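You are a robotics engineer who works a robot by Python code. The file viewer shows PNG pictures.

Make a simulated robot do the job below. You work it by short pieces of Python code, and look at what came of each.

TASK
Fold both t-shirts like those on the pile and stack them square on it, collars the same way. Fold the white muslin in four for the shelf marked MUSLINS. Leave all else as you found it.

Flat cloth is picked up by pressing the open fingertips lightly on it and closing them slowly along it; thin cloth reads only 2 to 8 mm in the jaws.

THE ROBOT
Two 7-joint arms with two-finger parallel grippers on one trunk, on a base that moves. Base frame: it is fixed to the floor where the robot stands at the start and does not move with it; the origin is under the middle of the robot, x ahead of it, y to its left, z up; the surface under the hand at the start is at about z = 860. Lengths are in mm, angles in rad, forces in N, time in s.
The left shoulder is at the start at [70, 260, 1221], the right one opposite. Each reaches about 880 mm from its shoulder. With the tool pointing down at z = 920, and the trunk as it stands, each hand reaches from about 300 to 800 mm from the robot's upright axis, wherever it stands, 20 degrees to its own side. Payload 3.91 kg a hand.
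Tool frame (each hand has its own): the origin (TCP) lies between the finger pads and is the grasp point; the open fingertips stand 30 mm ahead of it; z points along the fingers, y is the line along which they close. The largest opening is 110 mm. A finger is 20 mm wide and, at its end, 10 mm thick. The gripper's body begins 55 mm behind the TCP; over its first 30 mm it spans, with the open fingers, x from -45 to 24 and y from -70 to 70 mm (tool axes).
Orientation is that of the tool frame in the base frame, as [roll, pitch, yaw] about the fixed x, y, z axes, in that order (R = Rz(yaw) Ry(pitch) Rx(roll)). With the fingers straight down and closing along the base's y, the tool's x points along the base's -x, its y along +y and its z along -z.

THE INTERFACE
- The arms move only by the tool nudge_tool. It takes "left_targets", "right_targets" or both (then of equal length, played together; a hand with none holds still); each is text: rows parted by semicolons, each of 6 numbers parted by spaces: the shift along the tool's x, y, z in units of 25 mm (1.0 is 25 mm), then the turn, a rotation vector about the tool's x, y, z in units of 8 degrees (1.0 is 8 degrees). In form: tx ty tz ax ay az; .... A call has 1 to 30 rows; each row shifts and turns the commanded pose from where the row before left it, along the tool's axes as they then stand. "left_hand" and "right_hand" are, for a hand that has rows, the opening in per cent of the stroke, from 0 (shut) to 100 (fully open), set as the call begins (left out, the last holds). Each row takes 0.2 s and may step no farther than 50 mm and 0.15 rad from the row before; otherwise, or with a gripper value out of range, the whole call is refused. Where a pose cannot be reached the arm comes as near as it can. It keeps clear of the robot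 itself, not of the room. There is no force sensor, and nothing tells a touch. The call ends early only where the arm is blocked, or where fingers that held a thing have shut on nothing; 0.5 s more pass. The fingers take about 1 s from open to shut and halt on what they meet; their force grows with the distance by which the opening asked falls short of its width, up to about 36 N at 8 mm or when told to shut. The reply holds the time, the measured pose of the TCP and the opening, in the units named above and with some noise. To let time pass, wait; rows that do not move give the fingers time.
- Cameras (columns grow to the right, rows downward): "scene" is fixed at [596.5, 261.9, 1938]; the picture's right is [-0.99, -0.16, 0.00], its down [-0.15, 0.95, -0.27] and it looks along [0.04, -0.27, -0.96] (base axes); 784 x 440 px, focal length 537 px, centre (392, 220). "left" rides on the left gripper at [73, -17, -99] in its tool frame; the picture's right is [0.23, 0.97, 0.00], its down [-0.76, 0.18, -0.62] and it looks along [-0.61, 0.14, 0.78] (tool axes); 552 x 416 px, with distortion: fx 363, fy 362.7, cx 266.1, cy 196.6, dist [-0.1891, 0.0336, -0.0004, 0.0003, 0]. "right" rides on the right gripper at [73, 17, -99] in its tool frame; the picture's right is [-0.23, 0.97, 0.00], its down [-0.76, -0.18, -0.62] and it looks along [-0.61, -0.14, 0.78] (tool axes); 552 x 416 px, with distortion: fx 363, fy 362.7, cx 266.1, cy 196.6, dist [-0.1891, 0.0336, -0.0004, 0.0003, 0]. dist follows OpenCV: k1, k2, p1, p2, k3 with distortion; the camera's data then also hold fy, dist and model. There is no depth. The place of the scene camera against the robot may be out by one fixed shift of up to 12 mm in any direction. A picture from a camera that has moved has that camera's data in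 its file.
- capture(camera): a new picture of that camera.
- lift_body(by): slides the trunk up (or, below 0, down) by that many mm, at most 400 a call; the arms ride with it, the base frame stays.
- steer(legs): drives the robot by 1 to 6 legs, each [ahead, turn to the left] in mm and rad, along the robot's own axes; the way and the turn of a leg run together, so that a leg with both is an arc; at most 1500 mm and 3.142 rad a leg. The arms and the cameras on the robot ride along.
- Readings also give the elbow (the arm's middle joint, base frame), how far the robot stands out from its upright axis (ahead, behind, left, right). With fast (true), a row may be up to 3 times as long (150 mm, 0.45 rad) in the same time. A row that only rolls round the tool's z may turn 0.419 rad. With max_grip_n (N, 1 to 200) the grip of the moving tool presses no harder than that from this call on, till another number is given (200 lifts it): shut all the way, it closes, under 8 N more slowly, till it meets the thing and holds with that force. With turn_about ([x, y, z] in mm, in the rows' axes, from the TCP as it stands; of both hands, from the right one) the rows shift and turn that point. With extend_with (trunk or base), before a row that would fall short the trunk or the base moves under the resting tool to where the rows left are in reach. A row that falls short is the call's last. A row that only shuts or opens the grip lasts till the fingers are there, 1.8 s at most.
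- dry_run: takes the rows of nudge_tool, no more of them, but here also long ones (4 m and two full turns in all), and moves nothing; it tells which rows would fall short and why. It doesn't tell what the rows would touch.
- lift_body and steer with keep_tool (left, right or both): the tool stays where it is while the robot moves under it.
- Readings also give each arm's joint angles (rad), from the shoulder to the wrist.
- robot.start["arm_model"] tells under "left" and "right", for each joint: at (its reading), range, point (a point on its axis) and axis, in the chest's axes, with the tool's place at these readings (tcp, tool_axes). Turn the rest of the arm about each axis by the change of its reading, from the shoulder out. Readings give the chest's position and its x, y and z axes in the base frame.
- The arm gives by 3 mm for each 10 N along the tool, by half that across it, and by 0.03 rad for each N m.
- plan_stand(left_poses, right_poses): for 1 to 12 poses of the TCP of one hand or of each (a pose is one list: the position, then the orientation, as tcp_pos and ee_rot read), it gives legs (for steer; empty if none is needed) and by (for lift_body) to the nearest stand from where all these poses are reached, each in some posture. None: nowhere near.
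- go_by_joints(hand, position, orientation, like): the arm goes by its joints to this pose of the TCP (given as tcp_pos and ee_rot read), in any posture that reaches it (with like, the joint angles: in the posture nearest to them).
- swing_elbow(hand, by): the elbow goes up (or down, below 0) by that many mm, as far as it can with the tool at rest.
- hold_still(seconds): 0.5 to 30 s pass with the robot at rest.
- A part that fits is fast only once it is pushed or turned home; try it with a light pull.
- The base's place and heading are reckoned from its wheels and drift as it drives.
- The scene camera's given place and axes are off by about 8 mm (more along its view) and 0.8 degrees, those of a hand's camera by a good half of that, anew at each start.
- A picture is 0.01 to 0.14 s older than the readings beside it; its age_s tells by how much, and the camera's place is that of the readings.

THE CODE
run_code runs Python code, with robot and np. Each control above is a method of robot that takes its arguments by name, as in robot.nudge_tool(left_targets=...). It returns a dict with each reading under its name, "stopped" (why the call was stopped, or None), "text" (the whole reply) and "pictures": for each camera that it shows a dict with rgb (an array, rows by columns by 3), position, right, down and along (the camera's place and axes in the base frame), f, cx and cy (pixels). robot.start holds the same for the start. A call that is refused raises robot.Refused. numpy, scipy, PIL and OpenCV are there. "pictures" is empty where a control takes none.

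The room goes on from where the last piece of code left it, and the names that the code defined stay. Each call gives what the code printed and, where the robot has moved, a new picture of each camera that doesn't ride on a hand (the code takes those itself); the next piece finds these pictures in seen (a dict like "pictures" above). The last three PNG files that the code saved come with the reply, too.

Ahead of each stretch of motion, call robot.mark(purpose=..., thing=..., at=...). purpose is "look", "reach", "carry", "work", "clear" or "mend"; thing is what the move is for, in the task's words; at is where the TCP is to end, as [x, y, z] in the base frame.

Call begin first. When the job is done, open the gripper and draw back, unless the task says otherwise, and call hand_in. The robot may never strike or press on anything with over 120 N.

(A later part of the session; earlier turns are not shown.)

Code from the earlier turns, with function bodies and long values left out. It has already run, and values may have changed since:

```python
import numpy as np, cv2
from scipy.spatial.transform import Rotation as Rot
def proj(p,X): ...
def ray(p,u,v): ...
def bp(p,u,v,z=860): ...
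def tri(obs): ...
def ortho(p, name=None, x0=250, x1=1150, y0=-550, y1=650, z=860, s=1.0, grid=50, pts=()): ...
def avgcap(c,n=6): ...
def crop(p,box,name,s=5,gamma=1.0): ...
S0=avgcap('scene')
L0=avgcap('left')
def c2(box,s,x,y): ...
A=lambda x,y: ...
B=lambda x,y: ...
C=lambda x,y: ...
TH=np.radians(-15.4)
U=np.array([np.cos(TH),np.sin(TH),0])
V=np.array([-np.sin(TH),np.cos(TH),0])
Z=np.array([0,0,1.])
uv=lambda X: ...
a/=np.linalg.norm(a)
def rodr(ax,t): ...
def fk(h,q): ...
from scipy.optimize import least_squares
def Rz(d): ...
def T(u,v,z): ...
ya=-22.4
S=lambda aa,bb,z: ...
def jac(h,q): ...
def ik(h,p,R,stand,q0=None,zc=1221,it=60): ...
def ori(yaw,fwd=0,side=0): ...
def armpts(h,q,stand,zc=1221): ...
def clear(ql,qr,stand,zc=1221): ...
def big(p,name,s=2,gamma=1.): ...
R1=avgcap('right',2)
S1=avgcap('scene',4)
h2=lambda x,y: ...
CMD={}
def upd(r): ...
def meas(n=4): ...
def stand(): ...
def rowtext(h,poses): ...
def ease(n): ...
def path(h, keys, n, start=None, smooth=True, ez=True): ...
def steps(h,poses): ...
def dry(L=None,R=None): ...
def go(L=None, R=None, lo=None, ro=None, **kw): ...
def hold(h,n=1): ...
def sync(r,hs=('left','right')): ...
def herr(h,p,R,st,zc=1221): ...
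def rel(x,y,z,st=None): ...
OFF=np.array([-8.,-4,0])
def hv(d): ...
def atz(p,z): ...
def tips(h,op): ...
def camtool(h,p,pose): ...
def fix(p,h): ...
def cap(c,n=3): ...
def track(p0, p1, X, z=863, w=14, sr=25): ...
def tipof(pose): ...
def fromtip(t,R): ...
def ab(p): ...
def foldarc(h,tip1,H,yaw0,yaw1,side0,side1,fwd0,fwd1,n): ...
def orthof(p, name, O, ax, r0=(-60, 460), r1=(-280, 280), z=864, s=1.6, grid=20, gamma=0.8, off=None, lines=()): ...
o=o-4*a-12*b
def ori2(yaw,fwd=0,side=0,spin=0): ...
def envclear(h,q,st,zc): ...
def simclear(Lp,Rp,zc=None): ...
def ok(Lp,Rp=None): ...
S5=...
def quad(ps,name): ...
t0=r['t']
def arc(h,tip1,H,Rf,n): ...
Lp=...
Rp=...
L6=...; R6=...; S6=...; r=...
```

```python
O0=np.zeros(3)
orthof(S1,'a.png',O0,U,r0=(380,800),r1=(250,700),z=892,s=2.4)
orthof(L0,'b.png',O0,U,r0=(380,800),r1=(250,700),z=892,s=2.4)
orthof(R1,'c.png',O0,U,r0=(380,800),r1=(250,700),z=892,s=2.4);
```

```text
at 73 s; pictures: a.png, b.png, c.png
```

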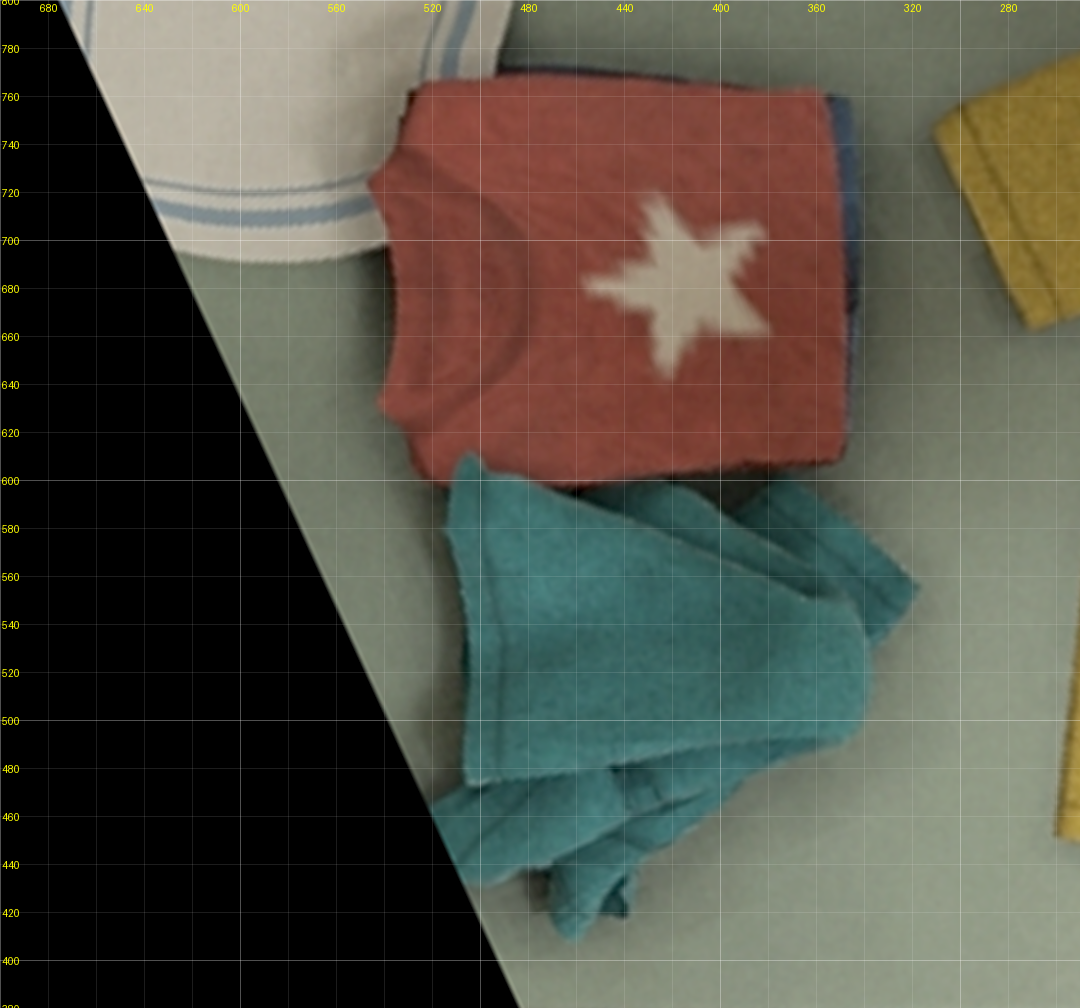

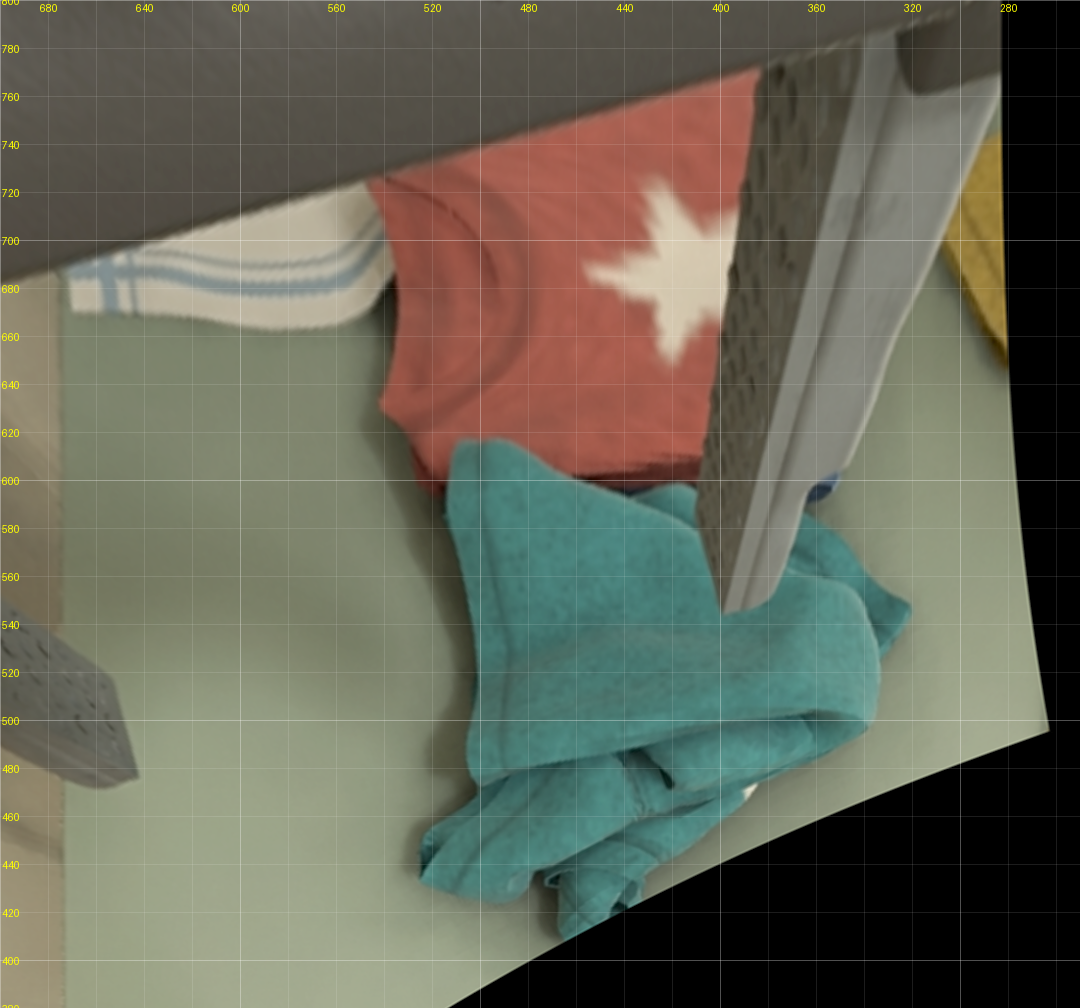

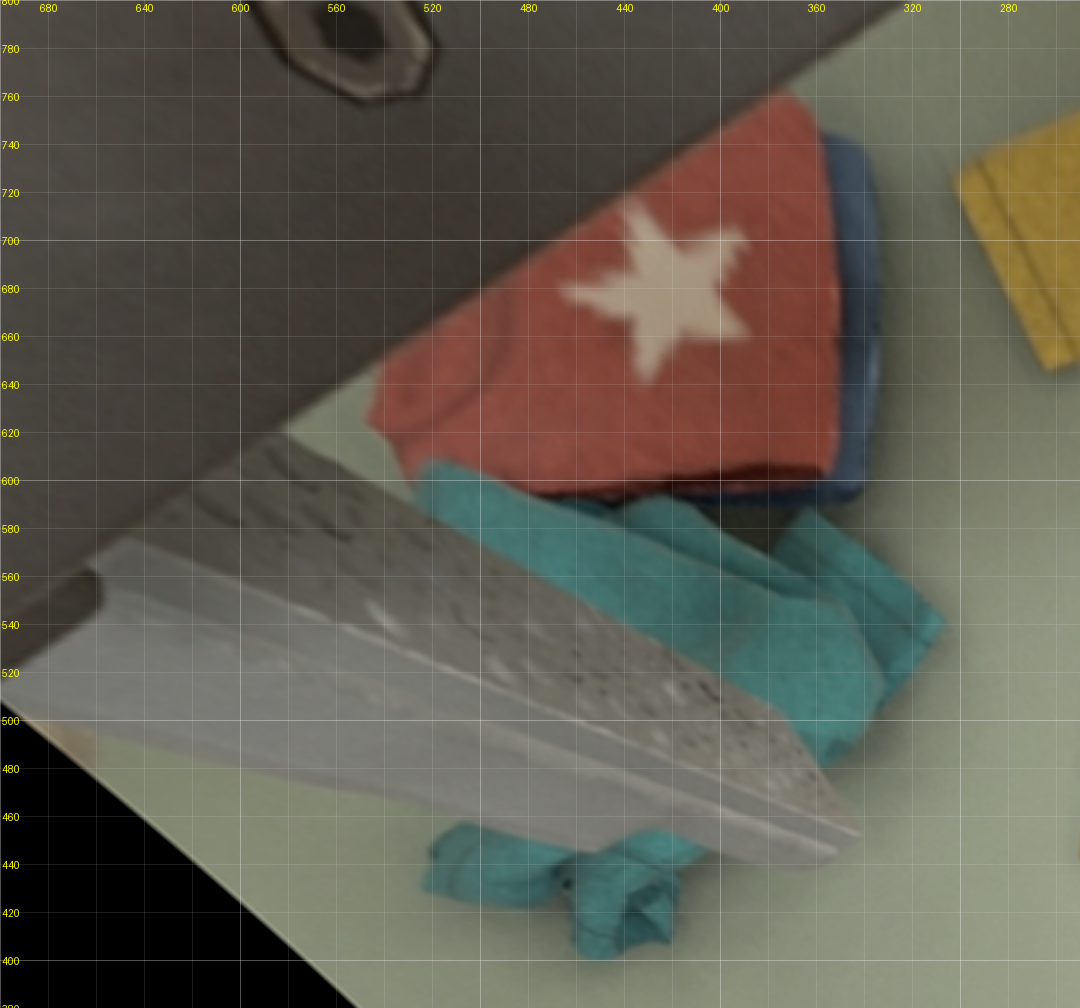

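```python
YT=np.degrees(TH)
Lp=path('left',[(*fromtip(T(660,400,975),ori2(YT-5,12,-25,35)),5),(*fromtip(T(572,548,922),ori2(YT,8,-42,0)),10)],18)
if ok(Lp):
    robot.mark(purpose='reach',thing='teal t-shirt, hem corner',at=list(T(575,520,905)))
    r=go(Lp,lo=40)
    L7=cap('left');S7=cap('scene')
    big(L7,'a.png',gamma=.7);orthof(S7,'c.png',o,a,z=872,r0=(100,460),r1=(-200,200),s=2.4)
```

```text
clear 244 at 0 ikerr 0 0 env {'l_low': (88, 0), 'l_wall': (-8, 17)} qend [ 1.93  1.06 -2.51  1.38 -0.54  0.94 -1.12] [ 1.9   0.54 -2.04  1.84 -0.94 -0.12  1.19]
L steps [29.21  0.1 ]
every row is in reach
left at [698.4, 396.6, 943.3] err [-0.9 -0.  -0.8] [-3.  2.  4.] open 40.1 q [1.754, 1.115, -2.161, 1.335, -0.853, 0.873, -1.3] elb [304. 672.] 1239.0
at 77 s; pictures: scene, a.png, c.png
```

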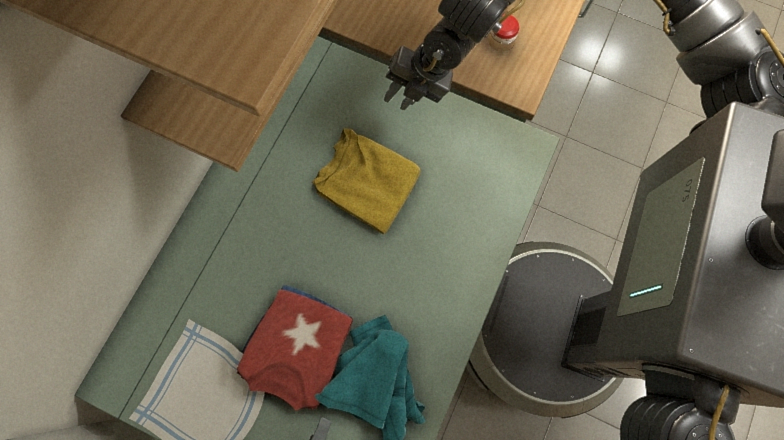

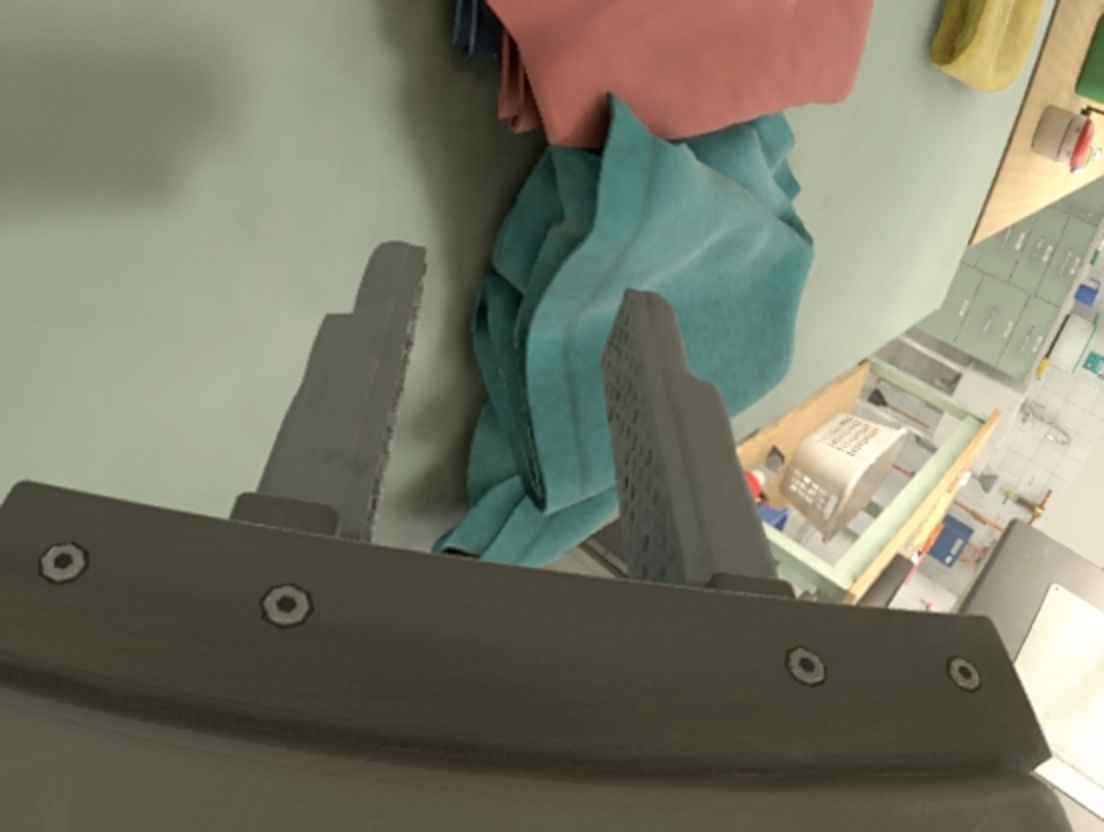

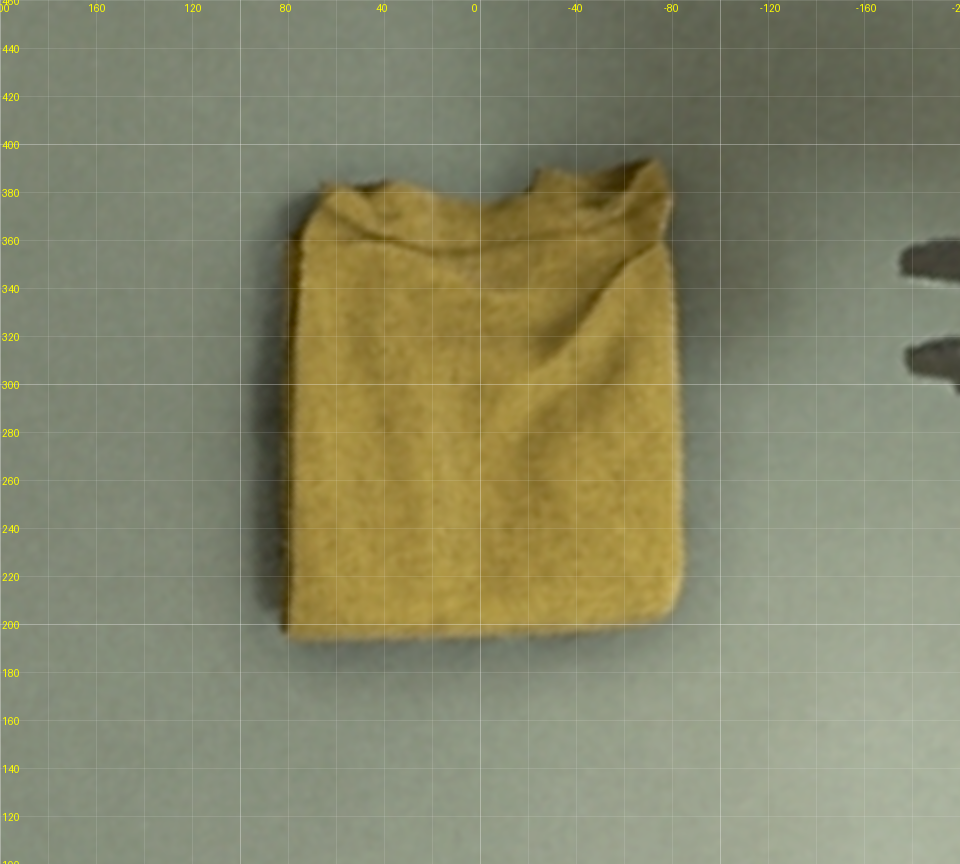

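```python
def scfix(p):
    q=dict(p); q['position']=p['position']+OFF; return q
def uvz(X): return np.array([X@U,X@V,X[2]]).round(0)
S7f=scfix(S7)
X,e=tri([(L7,*h2(610,94)),(S7f,*A(975,630)),(L0,*B(760,826))]); print('corner',uvz(X),e)
X,e=tri([(L7,*h2(548,512)),(L0,*B(975,362))]); print('hem fold',uvz(X),e)
def onv(p,q,v0):
    d=ray(p,*q); t=(v0-p['position']@V)/(d@V); return p['position']+t*d
for q in [(608,140),(599,190),(592,232),(560,275),(530,340)]:
    print(q,[uvz(onv(L7,h2(*q),v0)) for v0 in(505,513)])
for q in [(550,146),(520,190),(494,250),(475,310)]:
    print('low',q,[uvz(bp(L7,*h2(*q),z)) for z in(862,870)])
print(uvz(L7['position']))
crop(L7,(210,20,350,200),'a.png',s=6,gamma=.7)
def ok(Lp,Rp=None,envmin=0):
    global LASTENV
    import io,contextlib
    s=io.StringIO()
    with contextlib.redirect_stdout(s): simclear(Lp,Rp)
    print(s.getvalue().strip()); env=eval(s.getvalue().split('env')[1].split('qend')[0])
    good=all(d>=envmin for d,i in env.values())
    return ('every row is in reach' in dry(Lp,Rp)) and good
```

```text
corner [610. 507. 900.] [1.9 2.1 3.5]
hem fold [470. 498. 900.] [1.1 1.1]
(608, 140) [array([600., 505., 902.]), array([602., 513., 909.])]
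(599, 190) [array([587., 505., 902.]), array([590., 513., 909.])]
(592, 232) [array([575., 505., 903.]), array([579., 513., 909.])]
(560, 275) [array([559., 505., 894.]), array([564., 513., 901.])]
(530, 340) [array([535., 505., 887.]), array([540., 513., 894.])]
low (550, 146) [array([586., 483., 862.]), array([589., 492., 870.])]
low (520, 190) [array([573., 494., 862.]), array([576., 501., 870.])]
low (494, 250) [array([554., 501., 862.]), array([558., 509., 870.])]
low (475, 310) [array([534., 506., 862.]), array([539., 514., 870.])]
[ 638.  649. 1019.]
at 77 s; pictures: a.png
```

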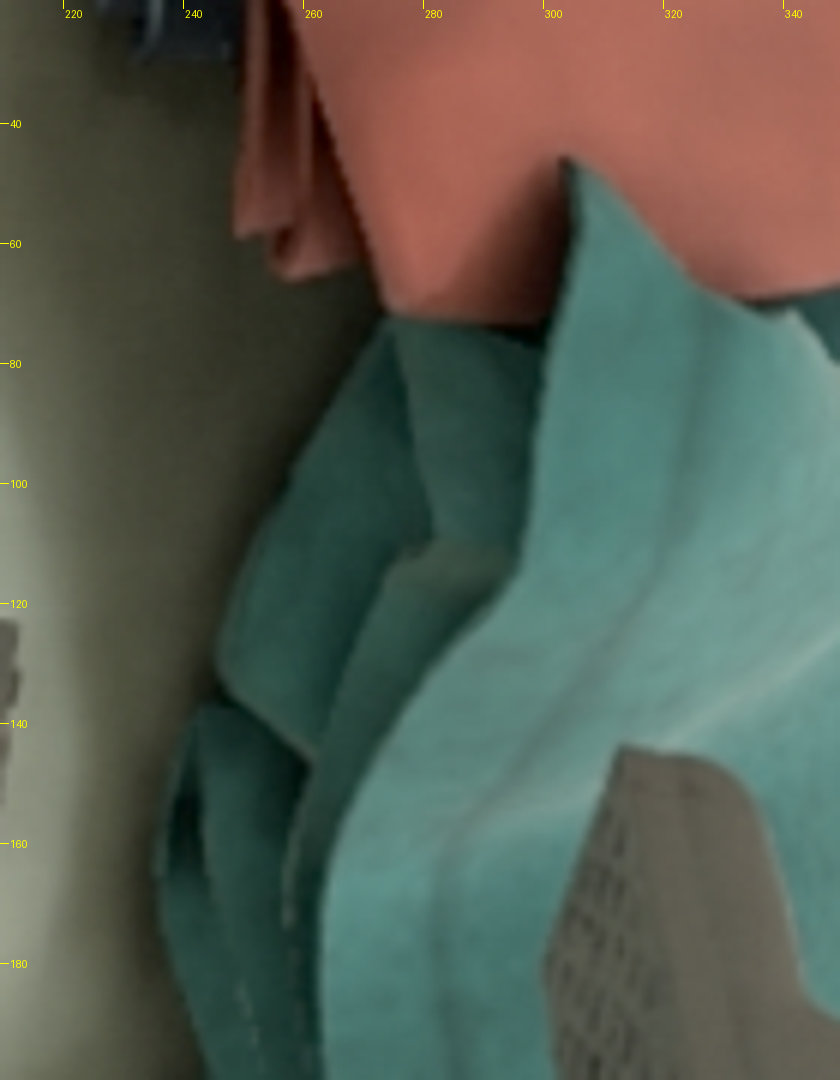

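```python
Rg=CMD['left'][1]
Lp=path('left',[(*fromtip(T(577,515,900),Rg),6),(*fromtip(T(579,498,893),Rg),10)],8)
if ok(Lp,envmin=-10):
    r=go(Lp)
    L8=cap('left');S8=cap('scene')
    big(L8,'a.png',gamma=.7);crop(S8,(260,340,420,440),'b.png',s=6,gamma=.8)
```

```text
clear 410 at 0 ikerr 0 0 env {'l_wall': (-3, 0)} qend [ 1.65  1.09 -2.08  1.44 -0.74  0.75 -1.18] [ 1.9   0.54 -2.04  1.84 -0.94 -0.13  1.19]
L steps [9.84 0.  ]
every row is in reach
left at [692.1, 346.4, 914.6] err [-0.7 -0.1 -0.5] [-3.  2.  4.] open 40.1 q [1.639, 1.096, -2.068, 1.45, -0.744, 0.74, -1.171] elb [312. 669.] 1220.0
at 80 s; pictures: scene, a.png, b.png
```

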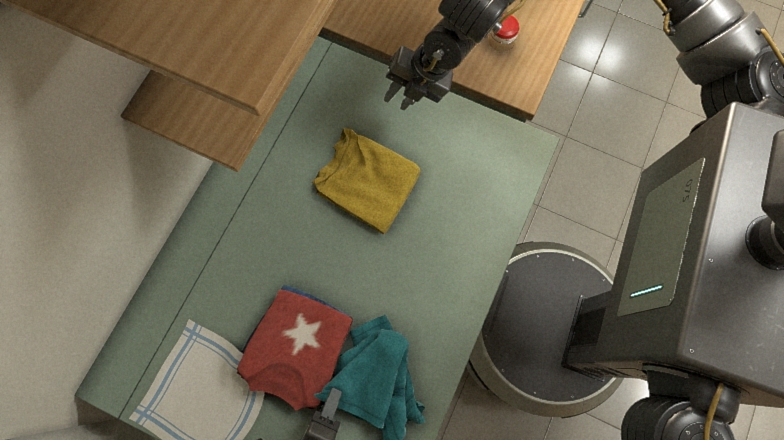

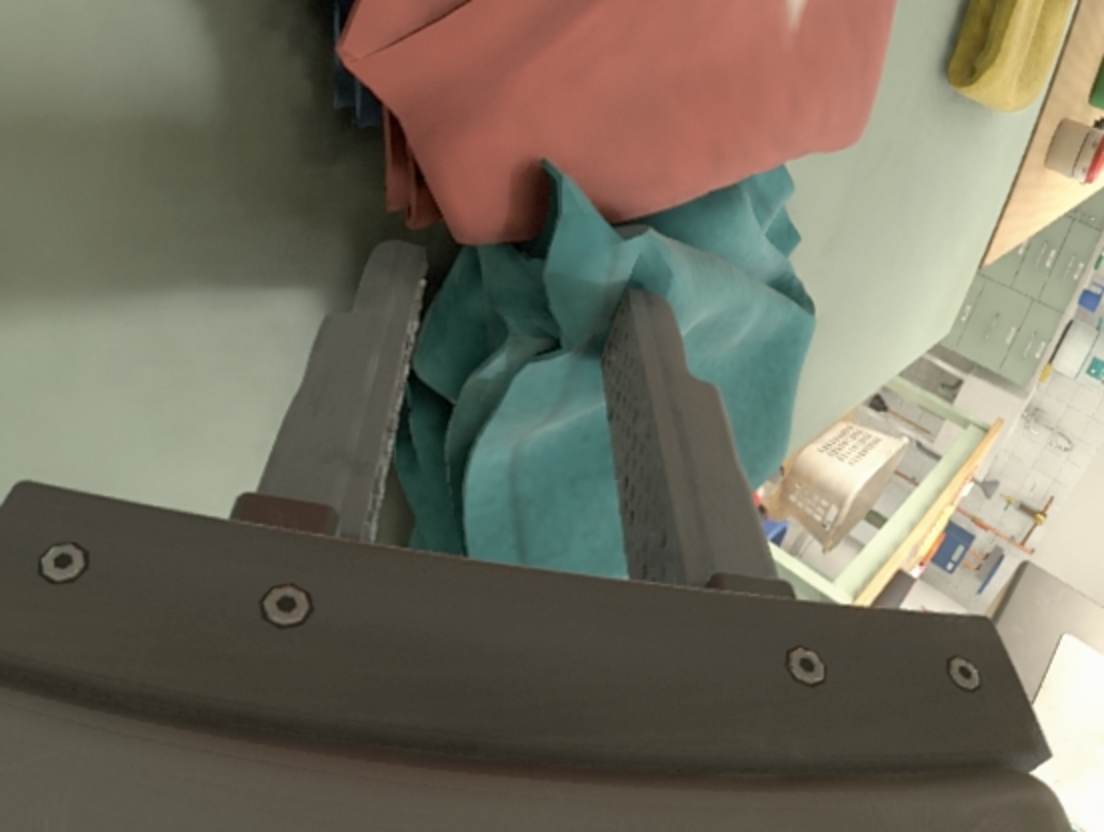

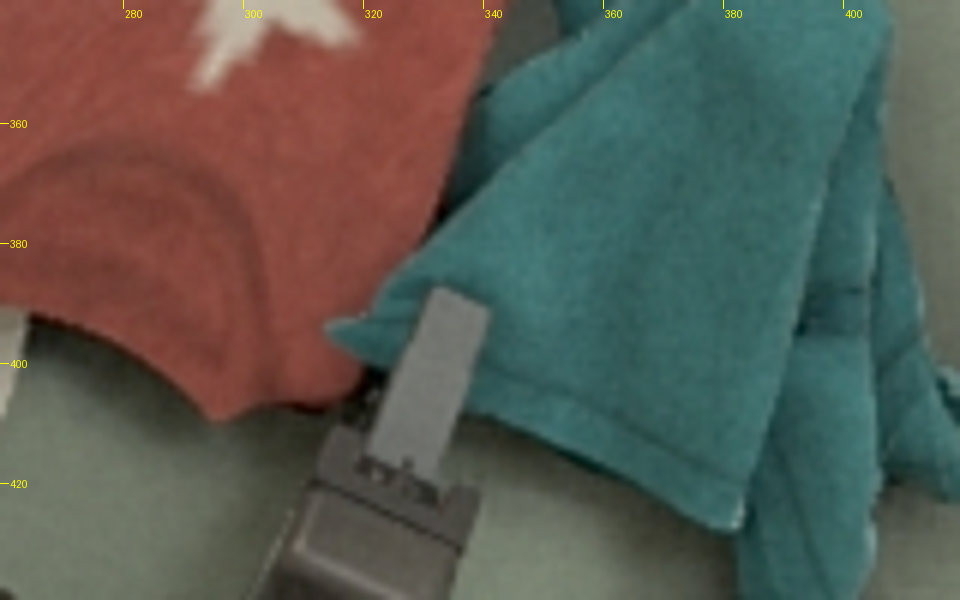

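```python
robot.mark(purpose='work',thing='teal t-shirt, grip hem corner',at=list(CMD['left'][0]))
r=go(hold('left',2),lo=0,max_grip_n=25)
L8=cap('left'); big(L8,'a.png',gamma=.7)
```

```text
left at [691.9, 347.2, 914.9] err [-0.9  0.7 -0.2] [-4. -2. -1.] open 4.0 q [1.639, 1.1, -2.068, 1.45, -0.744, 0.74, -1.18] elb [311. 668.] 1220.0
at 82 s; pictures: scene, a.png
```

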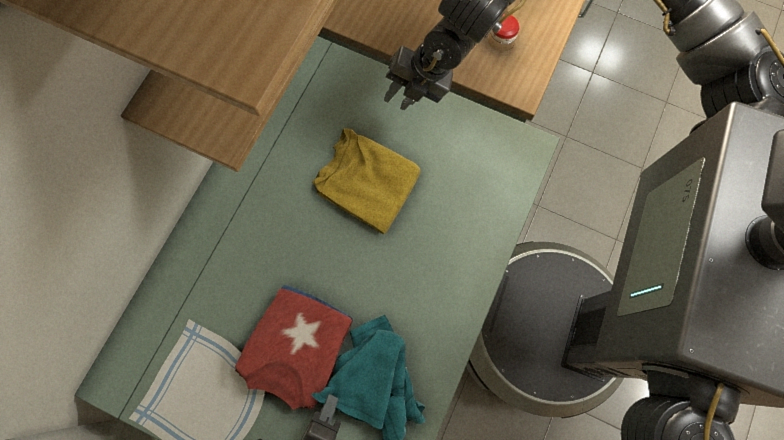

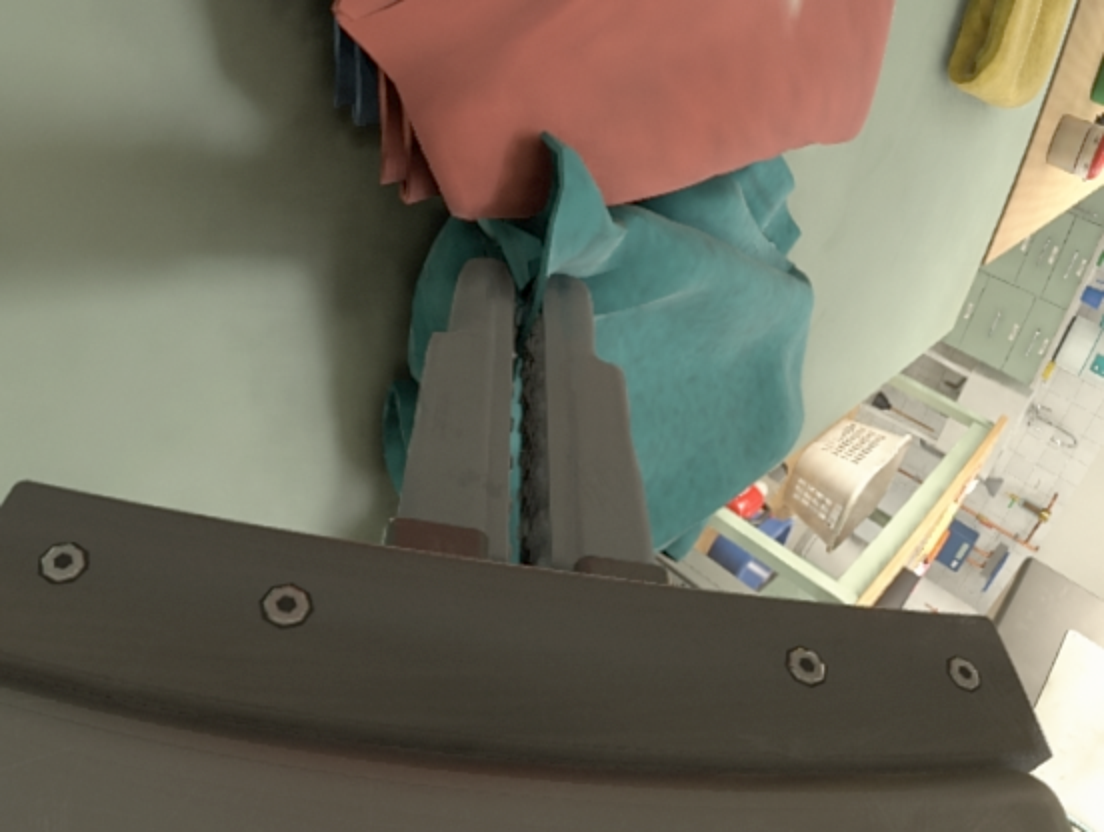

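```python
Lp=path('left',[(*fromtip(T(560,485,985),ori2(YT,10,-42,0)),4),(*fromtip(T(520,410,1170),ori2(YT,25,-40,0)),10),(*fromtip(T(510,330,1375),ori2(YT,45,-35,0)),17)],28)
Rp=path('right',[(*fromtip(T(600,-50,1090),ori2(YT,12,25,-85)),8),(*fromtip(T(520,10,1250),ori2(YT,5,38,-90)),17)],28)
if ok(Lp,Rp,envmin=-5):
    robot.mark(purpose='carry',thing='teal t-shirt, lift to shake it out',at=list(Lp[-1][0]))
    r=go(Lp,Rp,ro=50)
    L8=cap('left');R8=cap('right');S8=cap('scene')
    big(L8,'a.png',gamma=.7);big(R8,'b.png',gamma=.7);big(S8,'c.png')
```

```text
clear 353 at 27 ikerr 0 0 env {'l_wall': (-15, 13)} qend [ 2.56  1.09 -1.52  2.11 -1.1   0.54 -0.39] [ 2.32  0.74 -1.61  2.16 -0.87  0.55  1.92]
L steps [28.16  0.04]
R steps [15.16  0.03]
every row is in reach
at 82 s; pictures: scene
```

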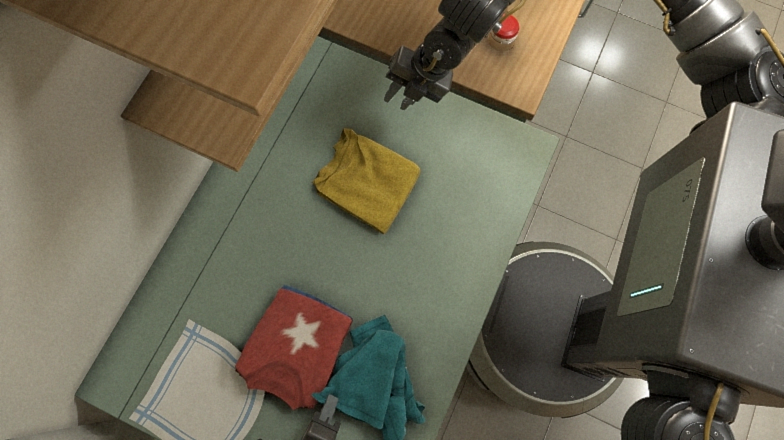

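```python
Lp=path('left',[(*fromtip(T(560,478,985),ori2(YT,10,-30,0)),4),(*fromtip(T(530,390,1170),ori2(YT,22,-15,0)),10),(*fromtip(T(520,300,1375),ori2(YT,42,-10,0)),17)],28)
Rp=path('right',[(*fromtip(T(600,-60,1090),ori2(YT,12,25,-85)),8),(*fromtip(T(530,-10,1250),ori2(YT,5,38,-90)),17)],28)
if ok(Lp,Rp,envmin=-5):
    robot.mark(purpose='carry',thing='teal t-shirt, lift so it hangs out',at=list(Lp[-1][0]))
    r=go(Lp,Rp,ro=50)
    L8=cap('left');R8=cap('right');S8=cap('scene')
    big(L8,'a.png',gamma=.7);big(R8,'b.png',gamma=.7);big(S8,'c.png')
```

```text
clear 299 at 27 ikerr 0 0 env {'l_wall': (1, 9)} qend [ 2.72  0.72 -1.6   2.09 -1.38  0.45 -0.18] [ 2.33  0.79 -1.64  2.14 -0.88  0.58  1.85]
L steps [29.11  0.04]
R steps [14.65  0.03]
every row is in reach
left at [562.8, 161.3, 1396.8] err [-0.5 -0.1 -0.2] [ 2.  2. -1.] open 3.8 q [2.761, 0.71, -1.662, 2.094, -1.337, 0.454, -0.168] elb [239. 562.] 1505.0
right at [501.5, -168.5, 1273.6] err [ 0.1 -0.9  0. ] [2. 0. 4.] open 50.2 q [2.314, 0.792, -1.625, 2.128, -0.899, 0.588, 1.831] elb [ 419. -419.] 1414.0
at 89 s; pictures: scene, a.png, b.png, c.png
```

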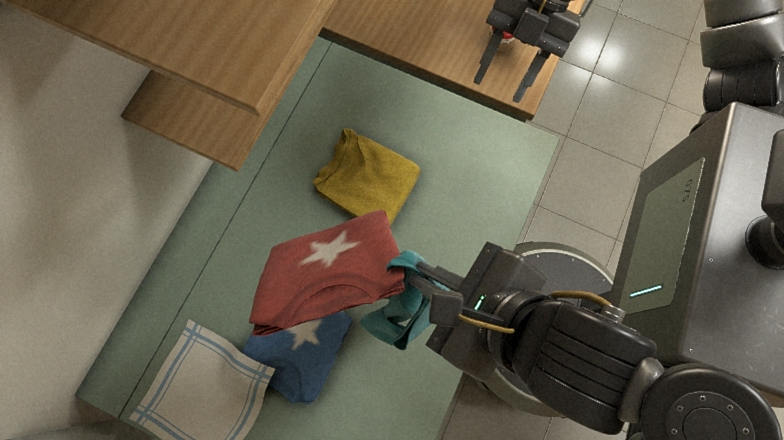

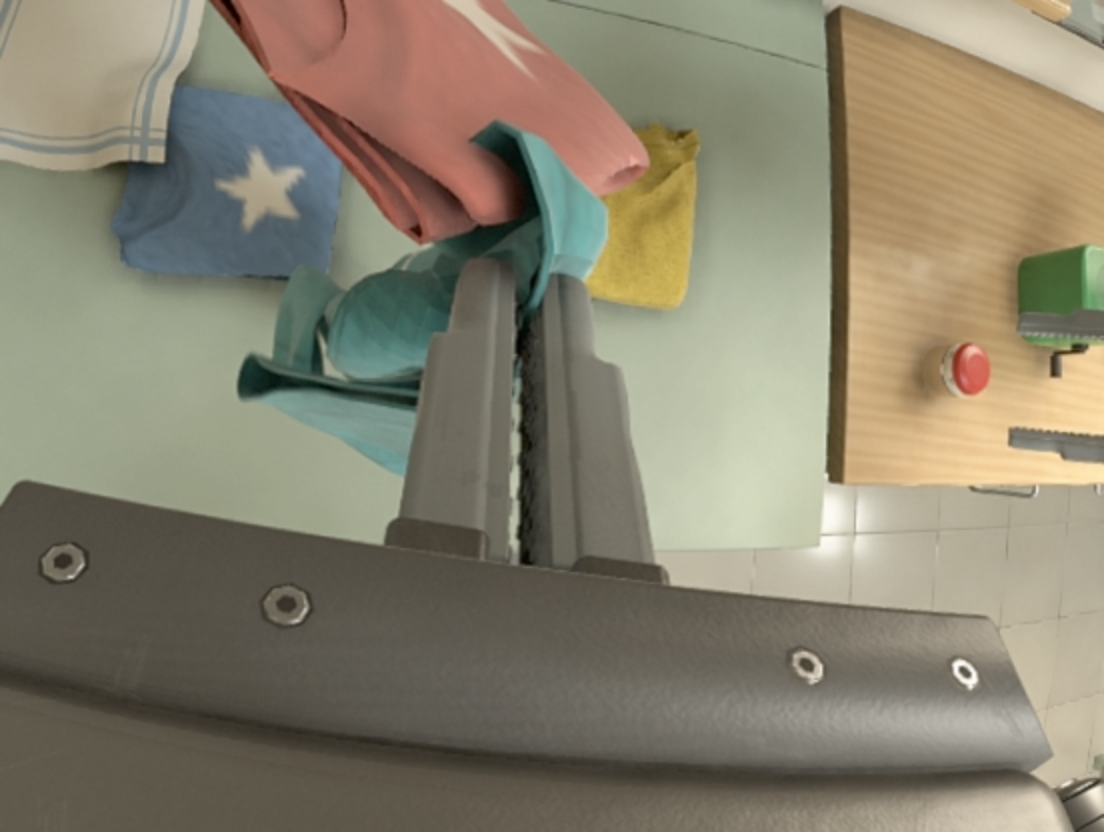

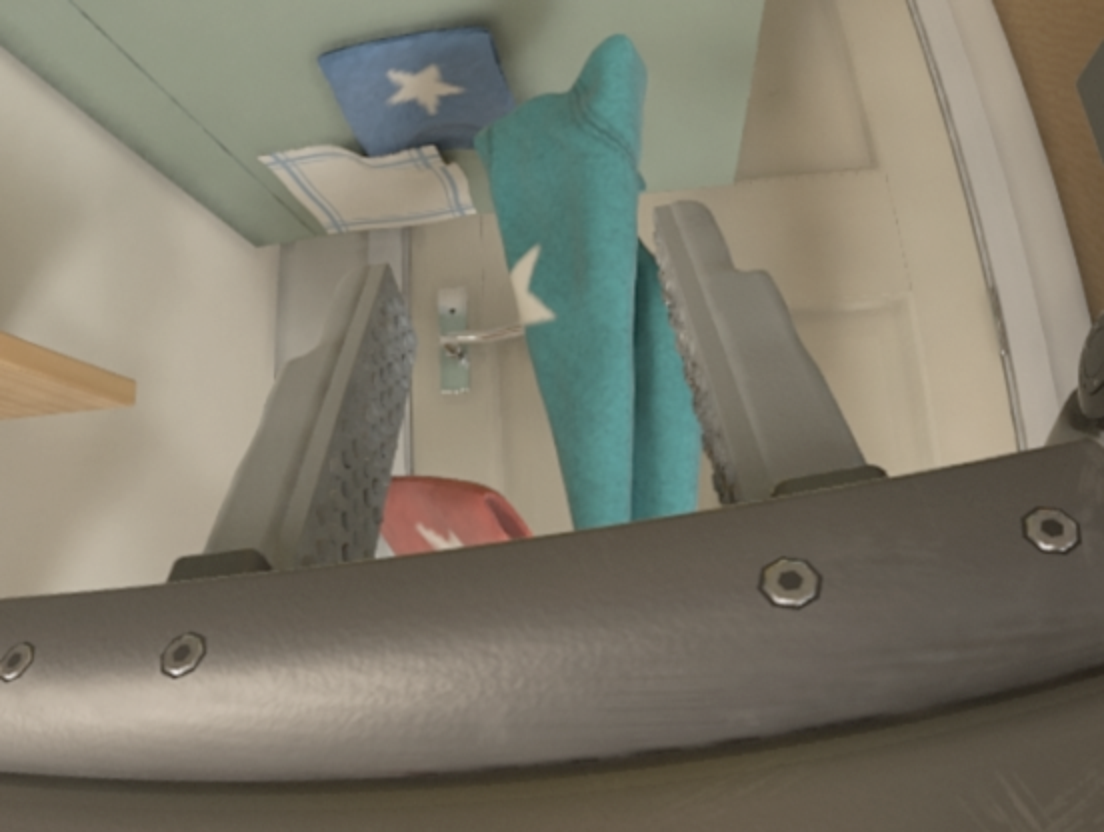

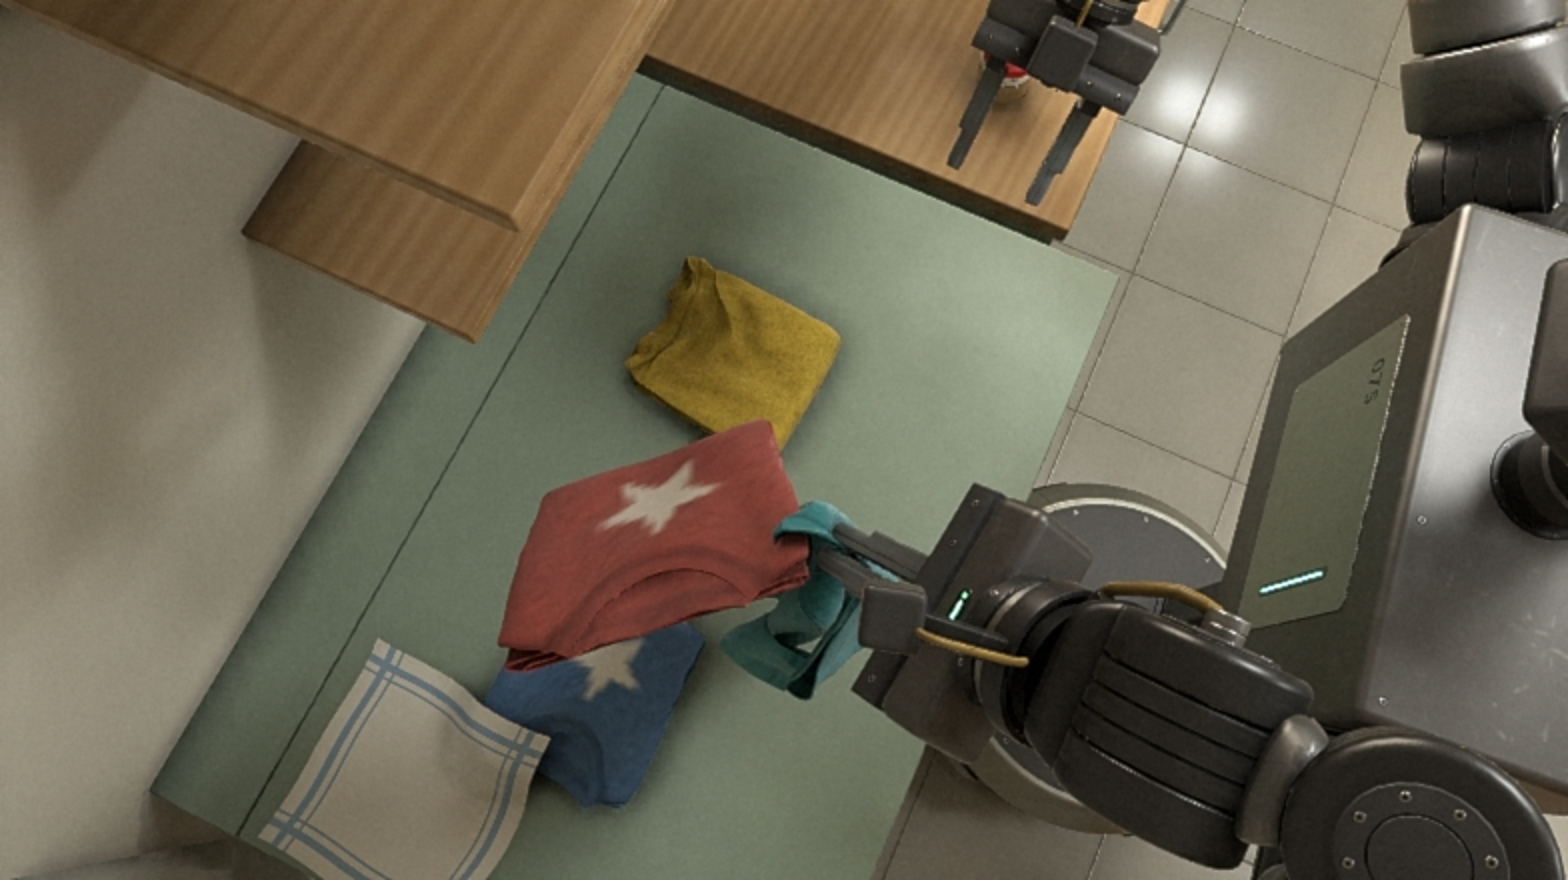

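```python
L8=cap('left',6);S8=cap('scene',6);R8=cap('right',4)
crop(L8,(150,0,350,170),'a.png',s=6,gamma=.8);crop(S8,(240,195,470,365),'b.png',s=6,gamma=.8);big(R8,'c.png')
```

```text
at 89 s; pictures: a.png, b.png, c.png
```

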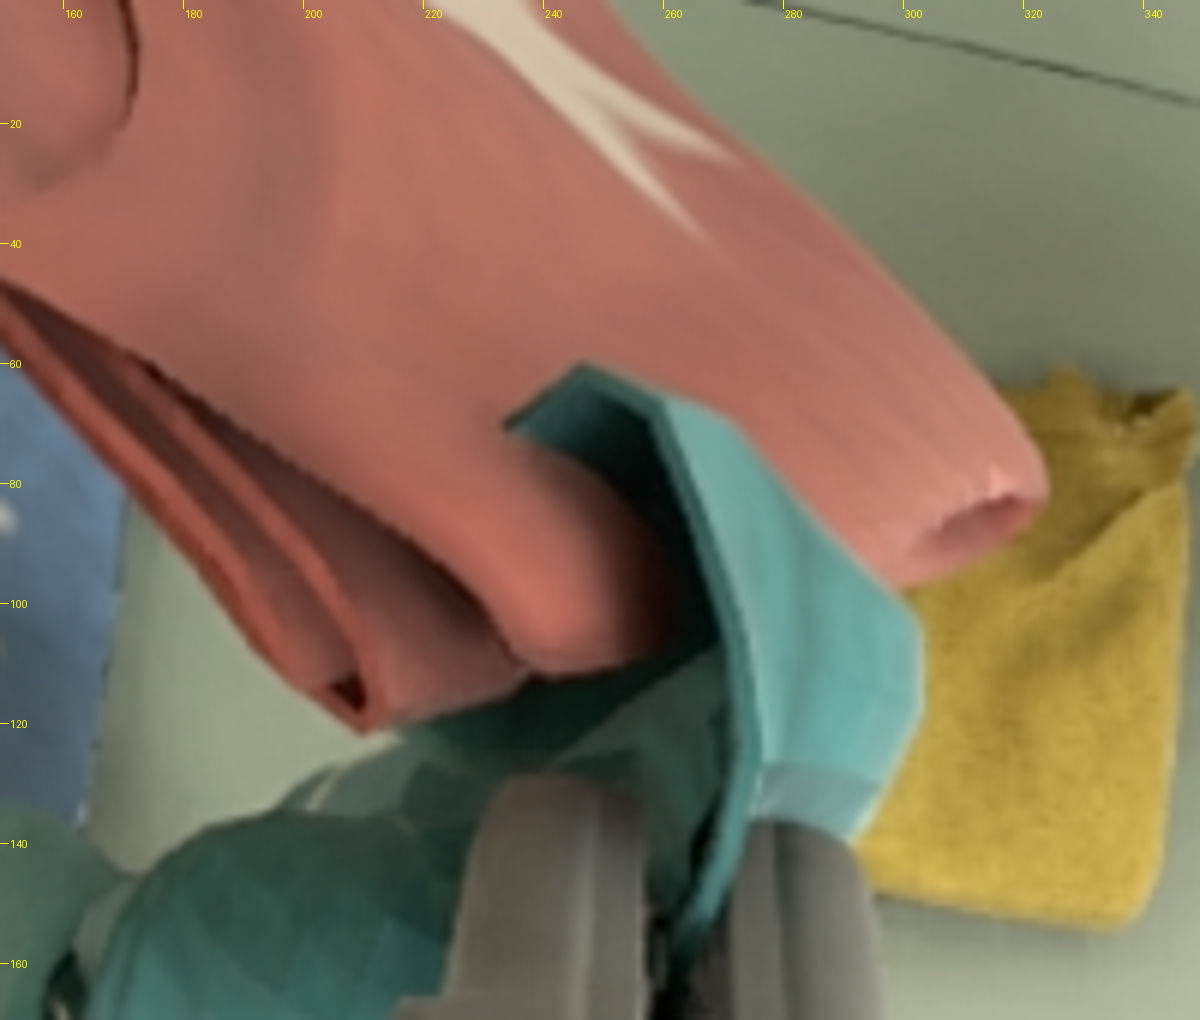

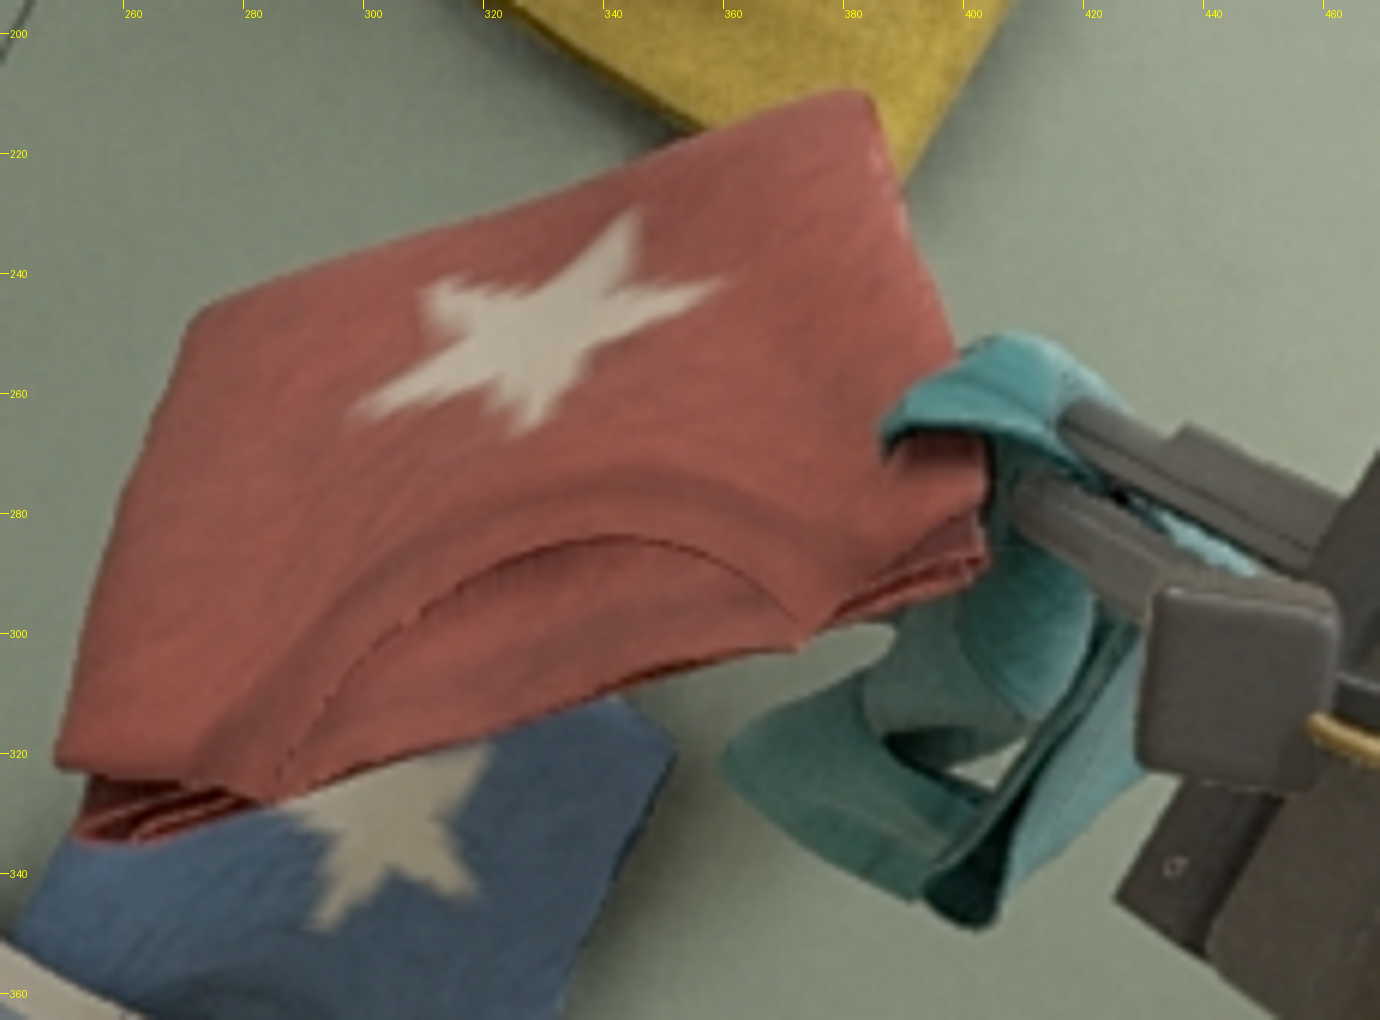

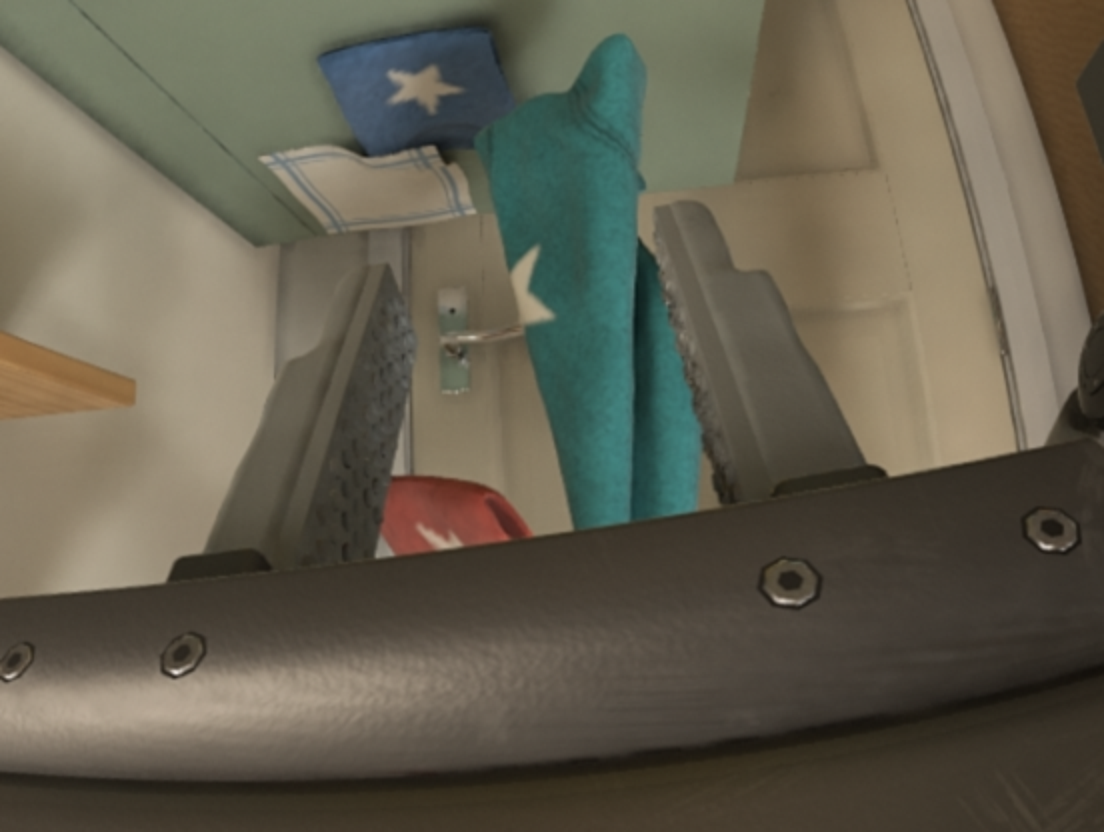

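```python
S0f=scfix(S0); S8f=scfix(S8)
# model of the red shirt from the start picture
redpx={'foldN':(A(1160,243),891),'foldF':(A(805,100),891),'shF':(A(586,497),893),'shN':(A(1000,672),892),'neckN':(A(882,702),889),'neckF':(A(652,604),890),
'top':(A(868,428),897),'armN':(A(1005,388),898),'armF':(A(808,322),897),'legN':(A(1010,256),898),'legF':(A(903,214),897)}
RED={k:bp(S0f,*q,z) for k,(q,z) in redpx.items()}
D=lambda x,y:c2((240,195),6,x,y); E=lambda x,y:c2((150,0),6,x,y)
ob=[('foldN',S8f,D(865,95)),('foldF',S8f,D(195,315)),('shF',S8f,D(55,765)),('shN',S8f,D(985,508)),('neckN',S8f,D(803,648)),('neckF',S8f,D(272,804)),
('top',S8f,D(520,440)),('armN',S8f,D(730,280)),('armF',S8f,D(350,422)),('legN',S8f,D(640,203)),('legF',S8f,D(420,290)),
('shN',L8,E(525,668)),('neckN',L8,E(-8,275)),('foldN',L8,E(1040,490)),('legN',L8,E(745,163)),('armN',L8,E(715,250))]
RC=np.mean([RED[k] for k in('foldN','foldF','shF','shN')],0)
def redfit(ob,x0):
    def f(x):
        R=Rot.from_rotvec(x[3:]).as_matrix()
        return np.concatenate([(proj(p,R@(RED[k]-RC)+x[:3])-np.array(q))*(1 if p['f']>500 else .4) for k,p,q in ob])
    s=least_squares(f,x0,loss='soft_l1',f_scale=2); return s
s=redfit(ob,np.r_[T(620,280,1340),0,0,0.3]); print(uvz(s.x[:3]),np.degrees(s.x[3:]),s.fun.round(1))
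Rr_=Rot.from_rotvec(s.x[3:]).as_matrix()
for k in RED: print(k,uvz(RED[k]),uvz(Rr_@(RED[k]-RC)+s.x[:3]))
Gp=Rr_.T@(CMD['left'][0]-s.x[:3])+RC; GR=Rr_.T@CMD['left'][1]
print('tip for the old place',uvz(tipof((Gp,GR))),'tool z',GR[:,2]@np.c_[U,V,Z],'tool y',GR[:,1]@np.c_[U,V,Z],' at grasp',Rg[:,2]@np.c_[U,V,Z],Rg[:,1]@np.c_[U,V,Z],np.degrees(Rot.from_matrix(GR@Rg.T).as_rotvec())@np.c_[U,V,Z])
X,e=tri([(S8f,*D(975,928)),(L8,*h2(240,392))]);print('B',uvz(X),e,proj(R8,X)*2)
```

```text
[ 619.  325. 1326.] [49.38 12.   33.95] [-1.1  0.8  1.1  0.8 -1.8  2.8  0.5 -5.7 -0.1 -1.4 -2.6  1.8  0.8 -3.1 -0.7 -2.  -1.3 -1.4 -1.7 -0.9  1.4 -3.2  0.8  3.3 -8.6  0.7 -2.4  3.1 -0.7  1.4 -0.5  1.2]
foldN [610. 349. 891.] [ 593.  229. 1270.]
foldF [760. 357. 891.] [ 703.  330. 1255.]
shF [765. 524. 893.] [ 652.  426. 1380.]
shN [596. 515. 892.] [ 527.  314. 1398.]
neckN [631. 543. 889.] [ 543.  353. 1412.]
neckF [724. 547. 890.] [ 612.  415. 1402.]
top [679. 457. 897.] [ 612.  332. 1345.]
armN [639. 423. 898.] [ 594.  286. 1326.]
armF [718. 432. 897.] [ 650.  342. 1321.]
legN [659. 378. 898.] [ 624.  273. 1289.]
legF [704. 381. 897.] [ 656.  304. 1284.]
tip for the old place [585. 492. 881.] tool z [ 0.49 -0.87 -0.01] tool y [-0.74 -0.42  0.53]  at grasp [ 0.1  -0.67 -0.74] [-0.09 -0.74  0.66] [-27.42 -55.13  -0.5 ]
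B [ 500.  375. 1210.] [1.7 1.7] [664.72 418.53]
at 89 s; pictures: none, as the robot has not moved
```

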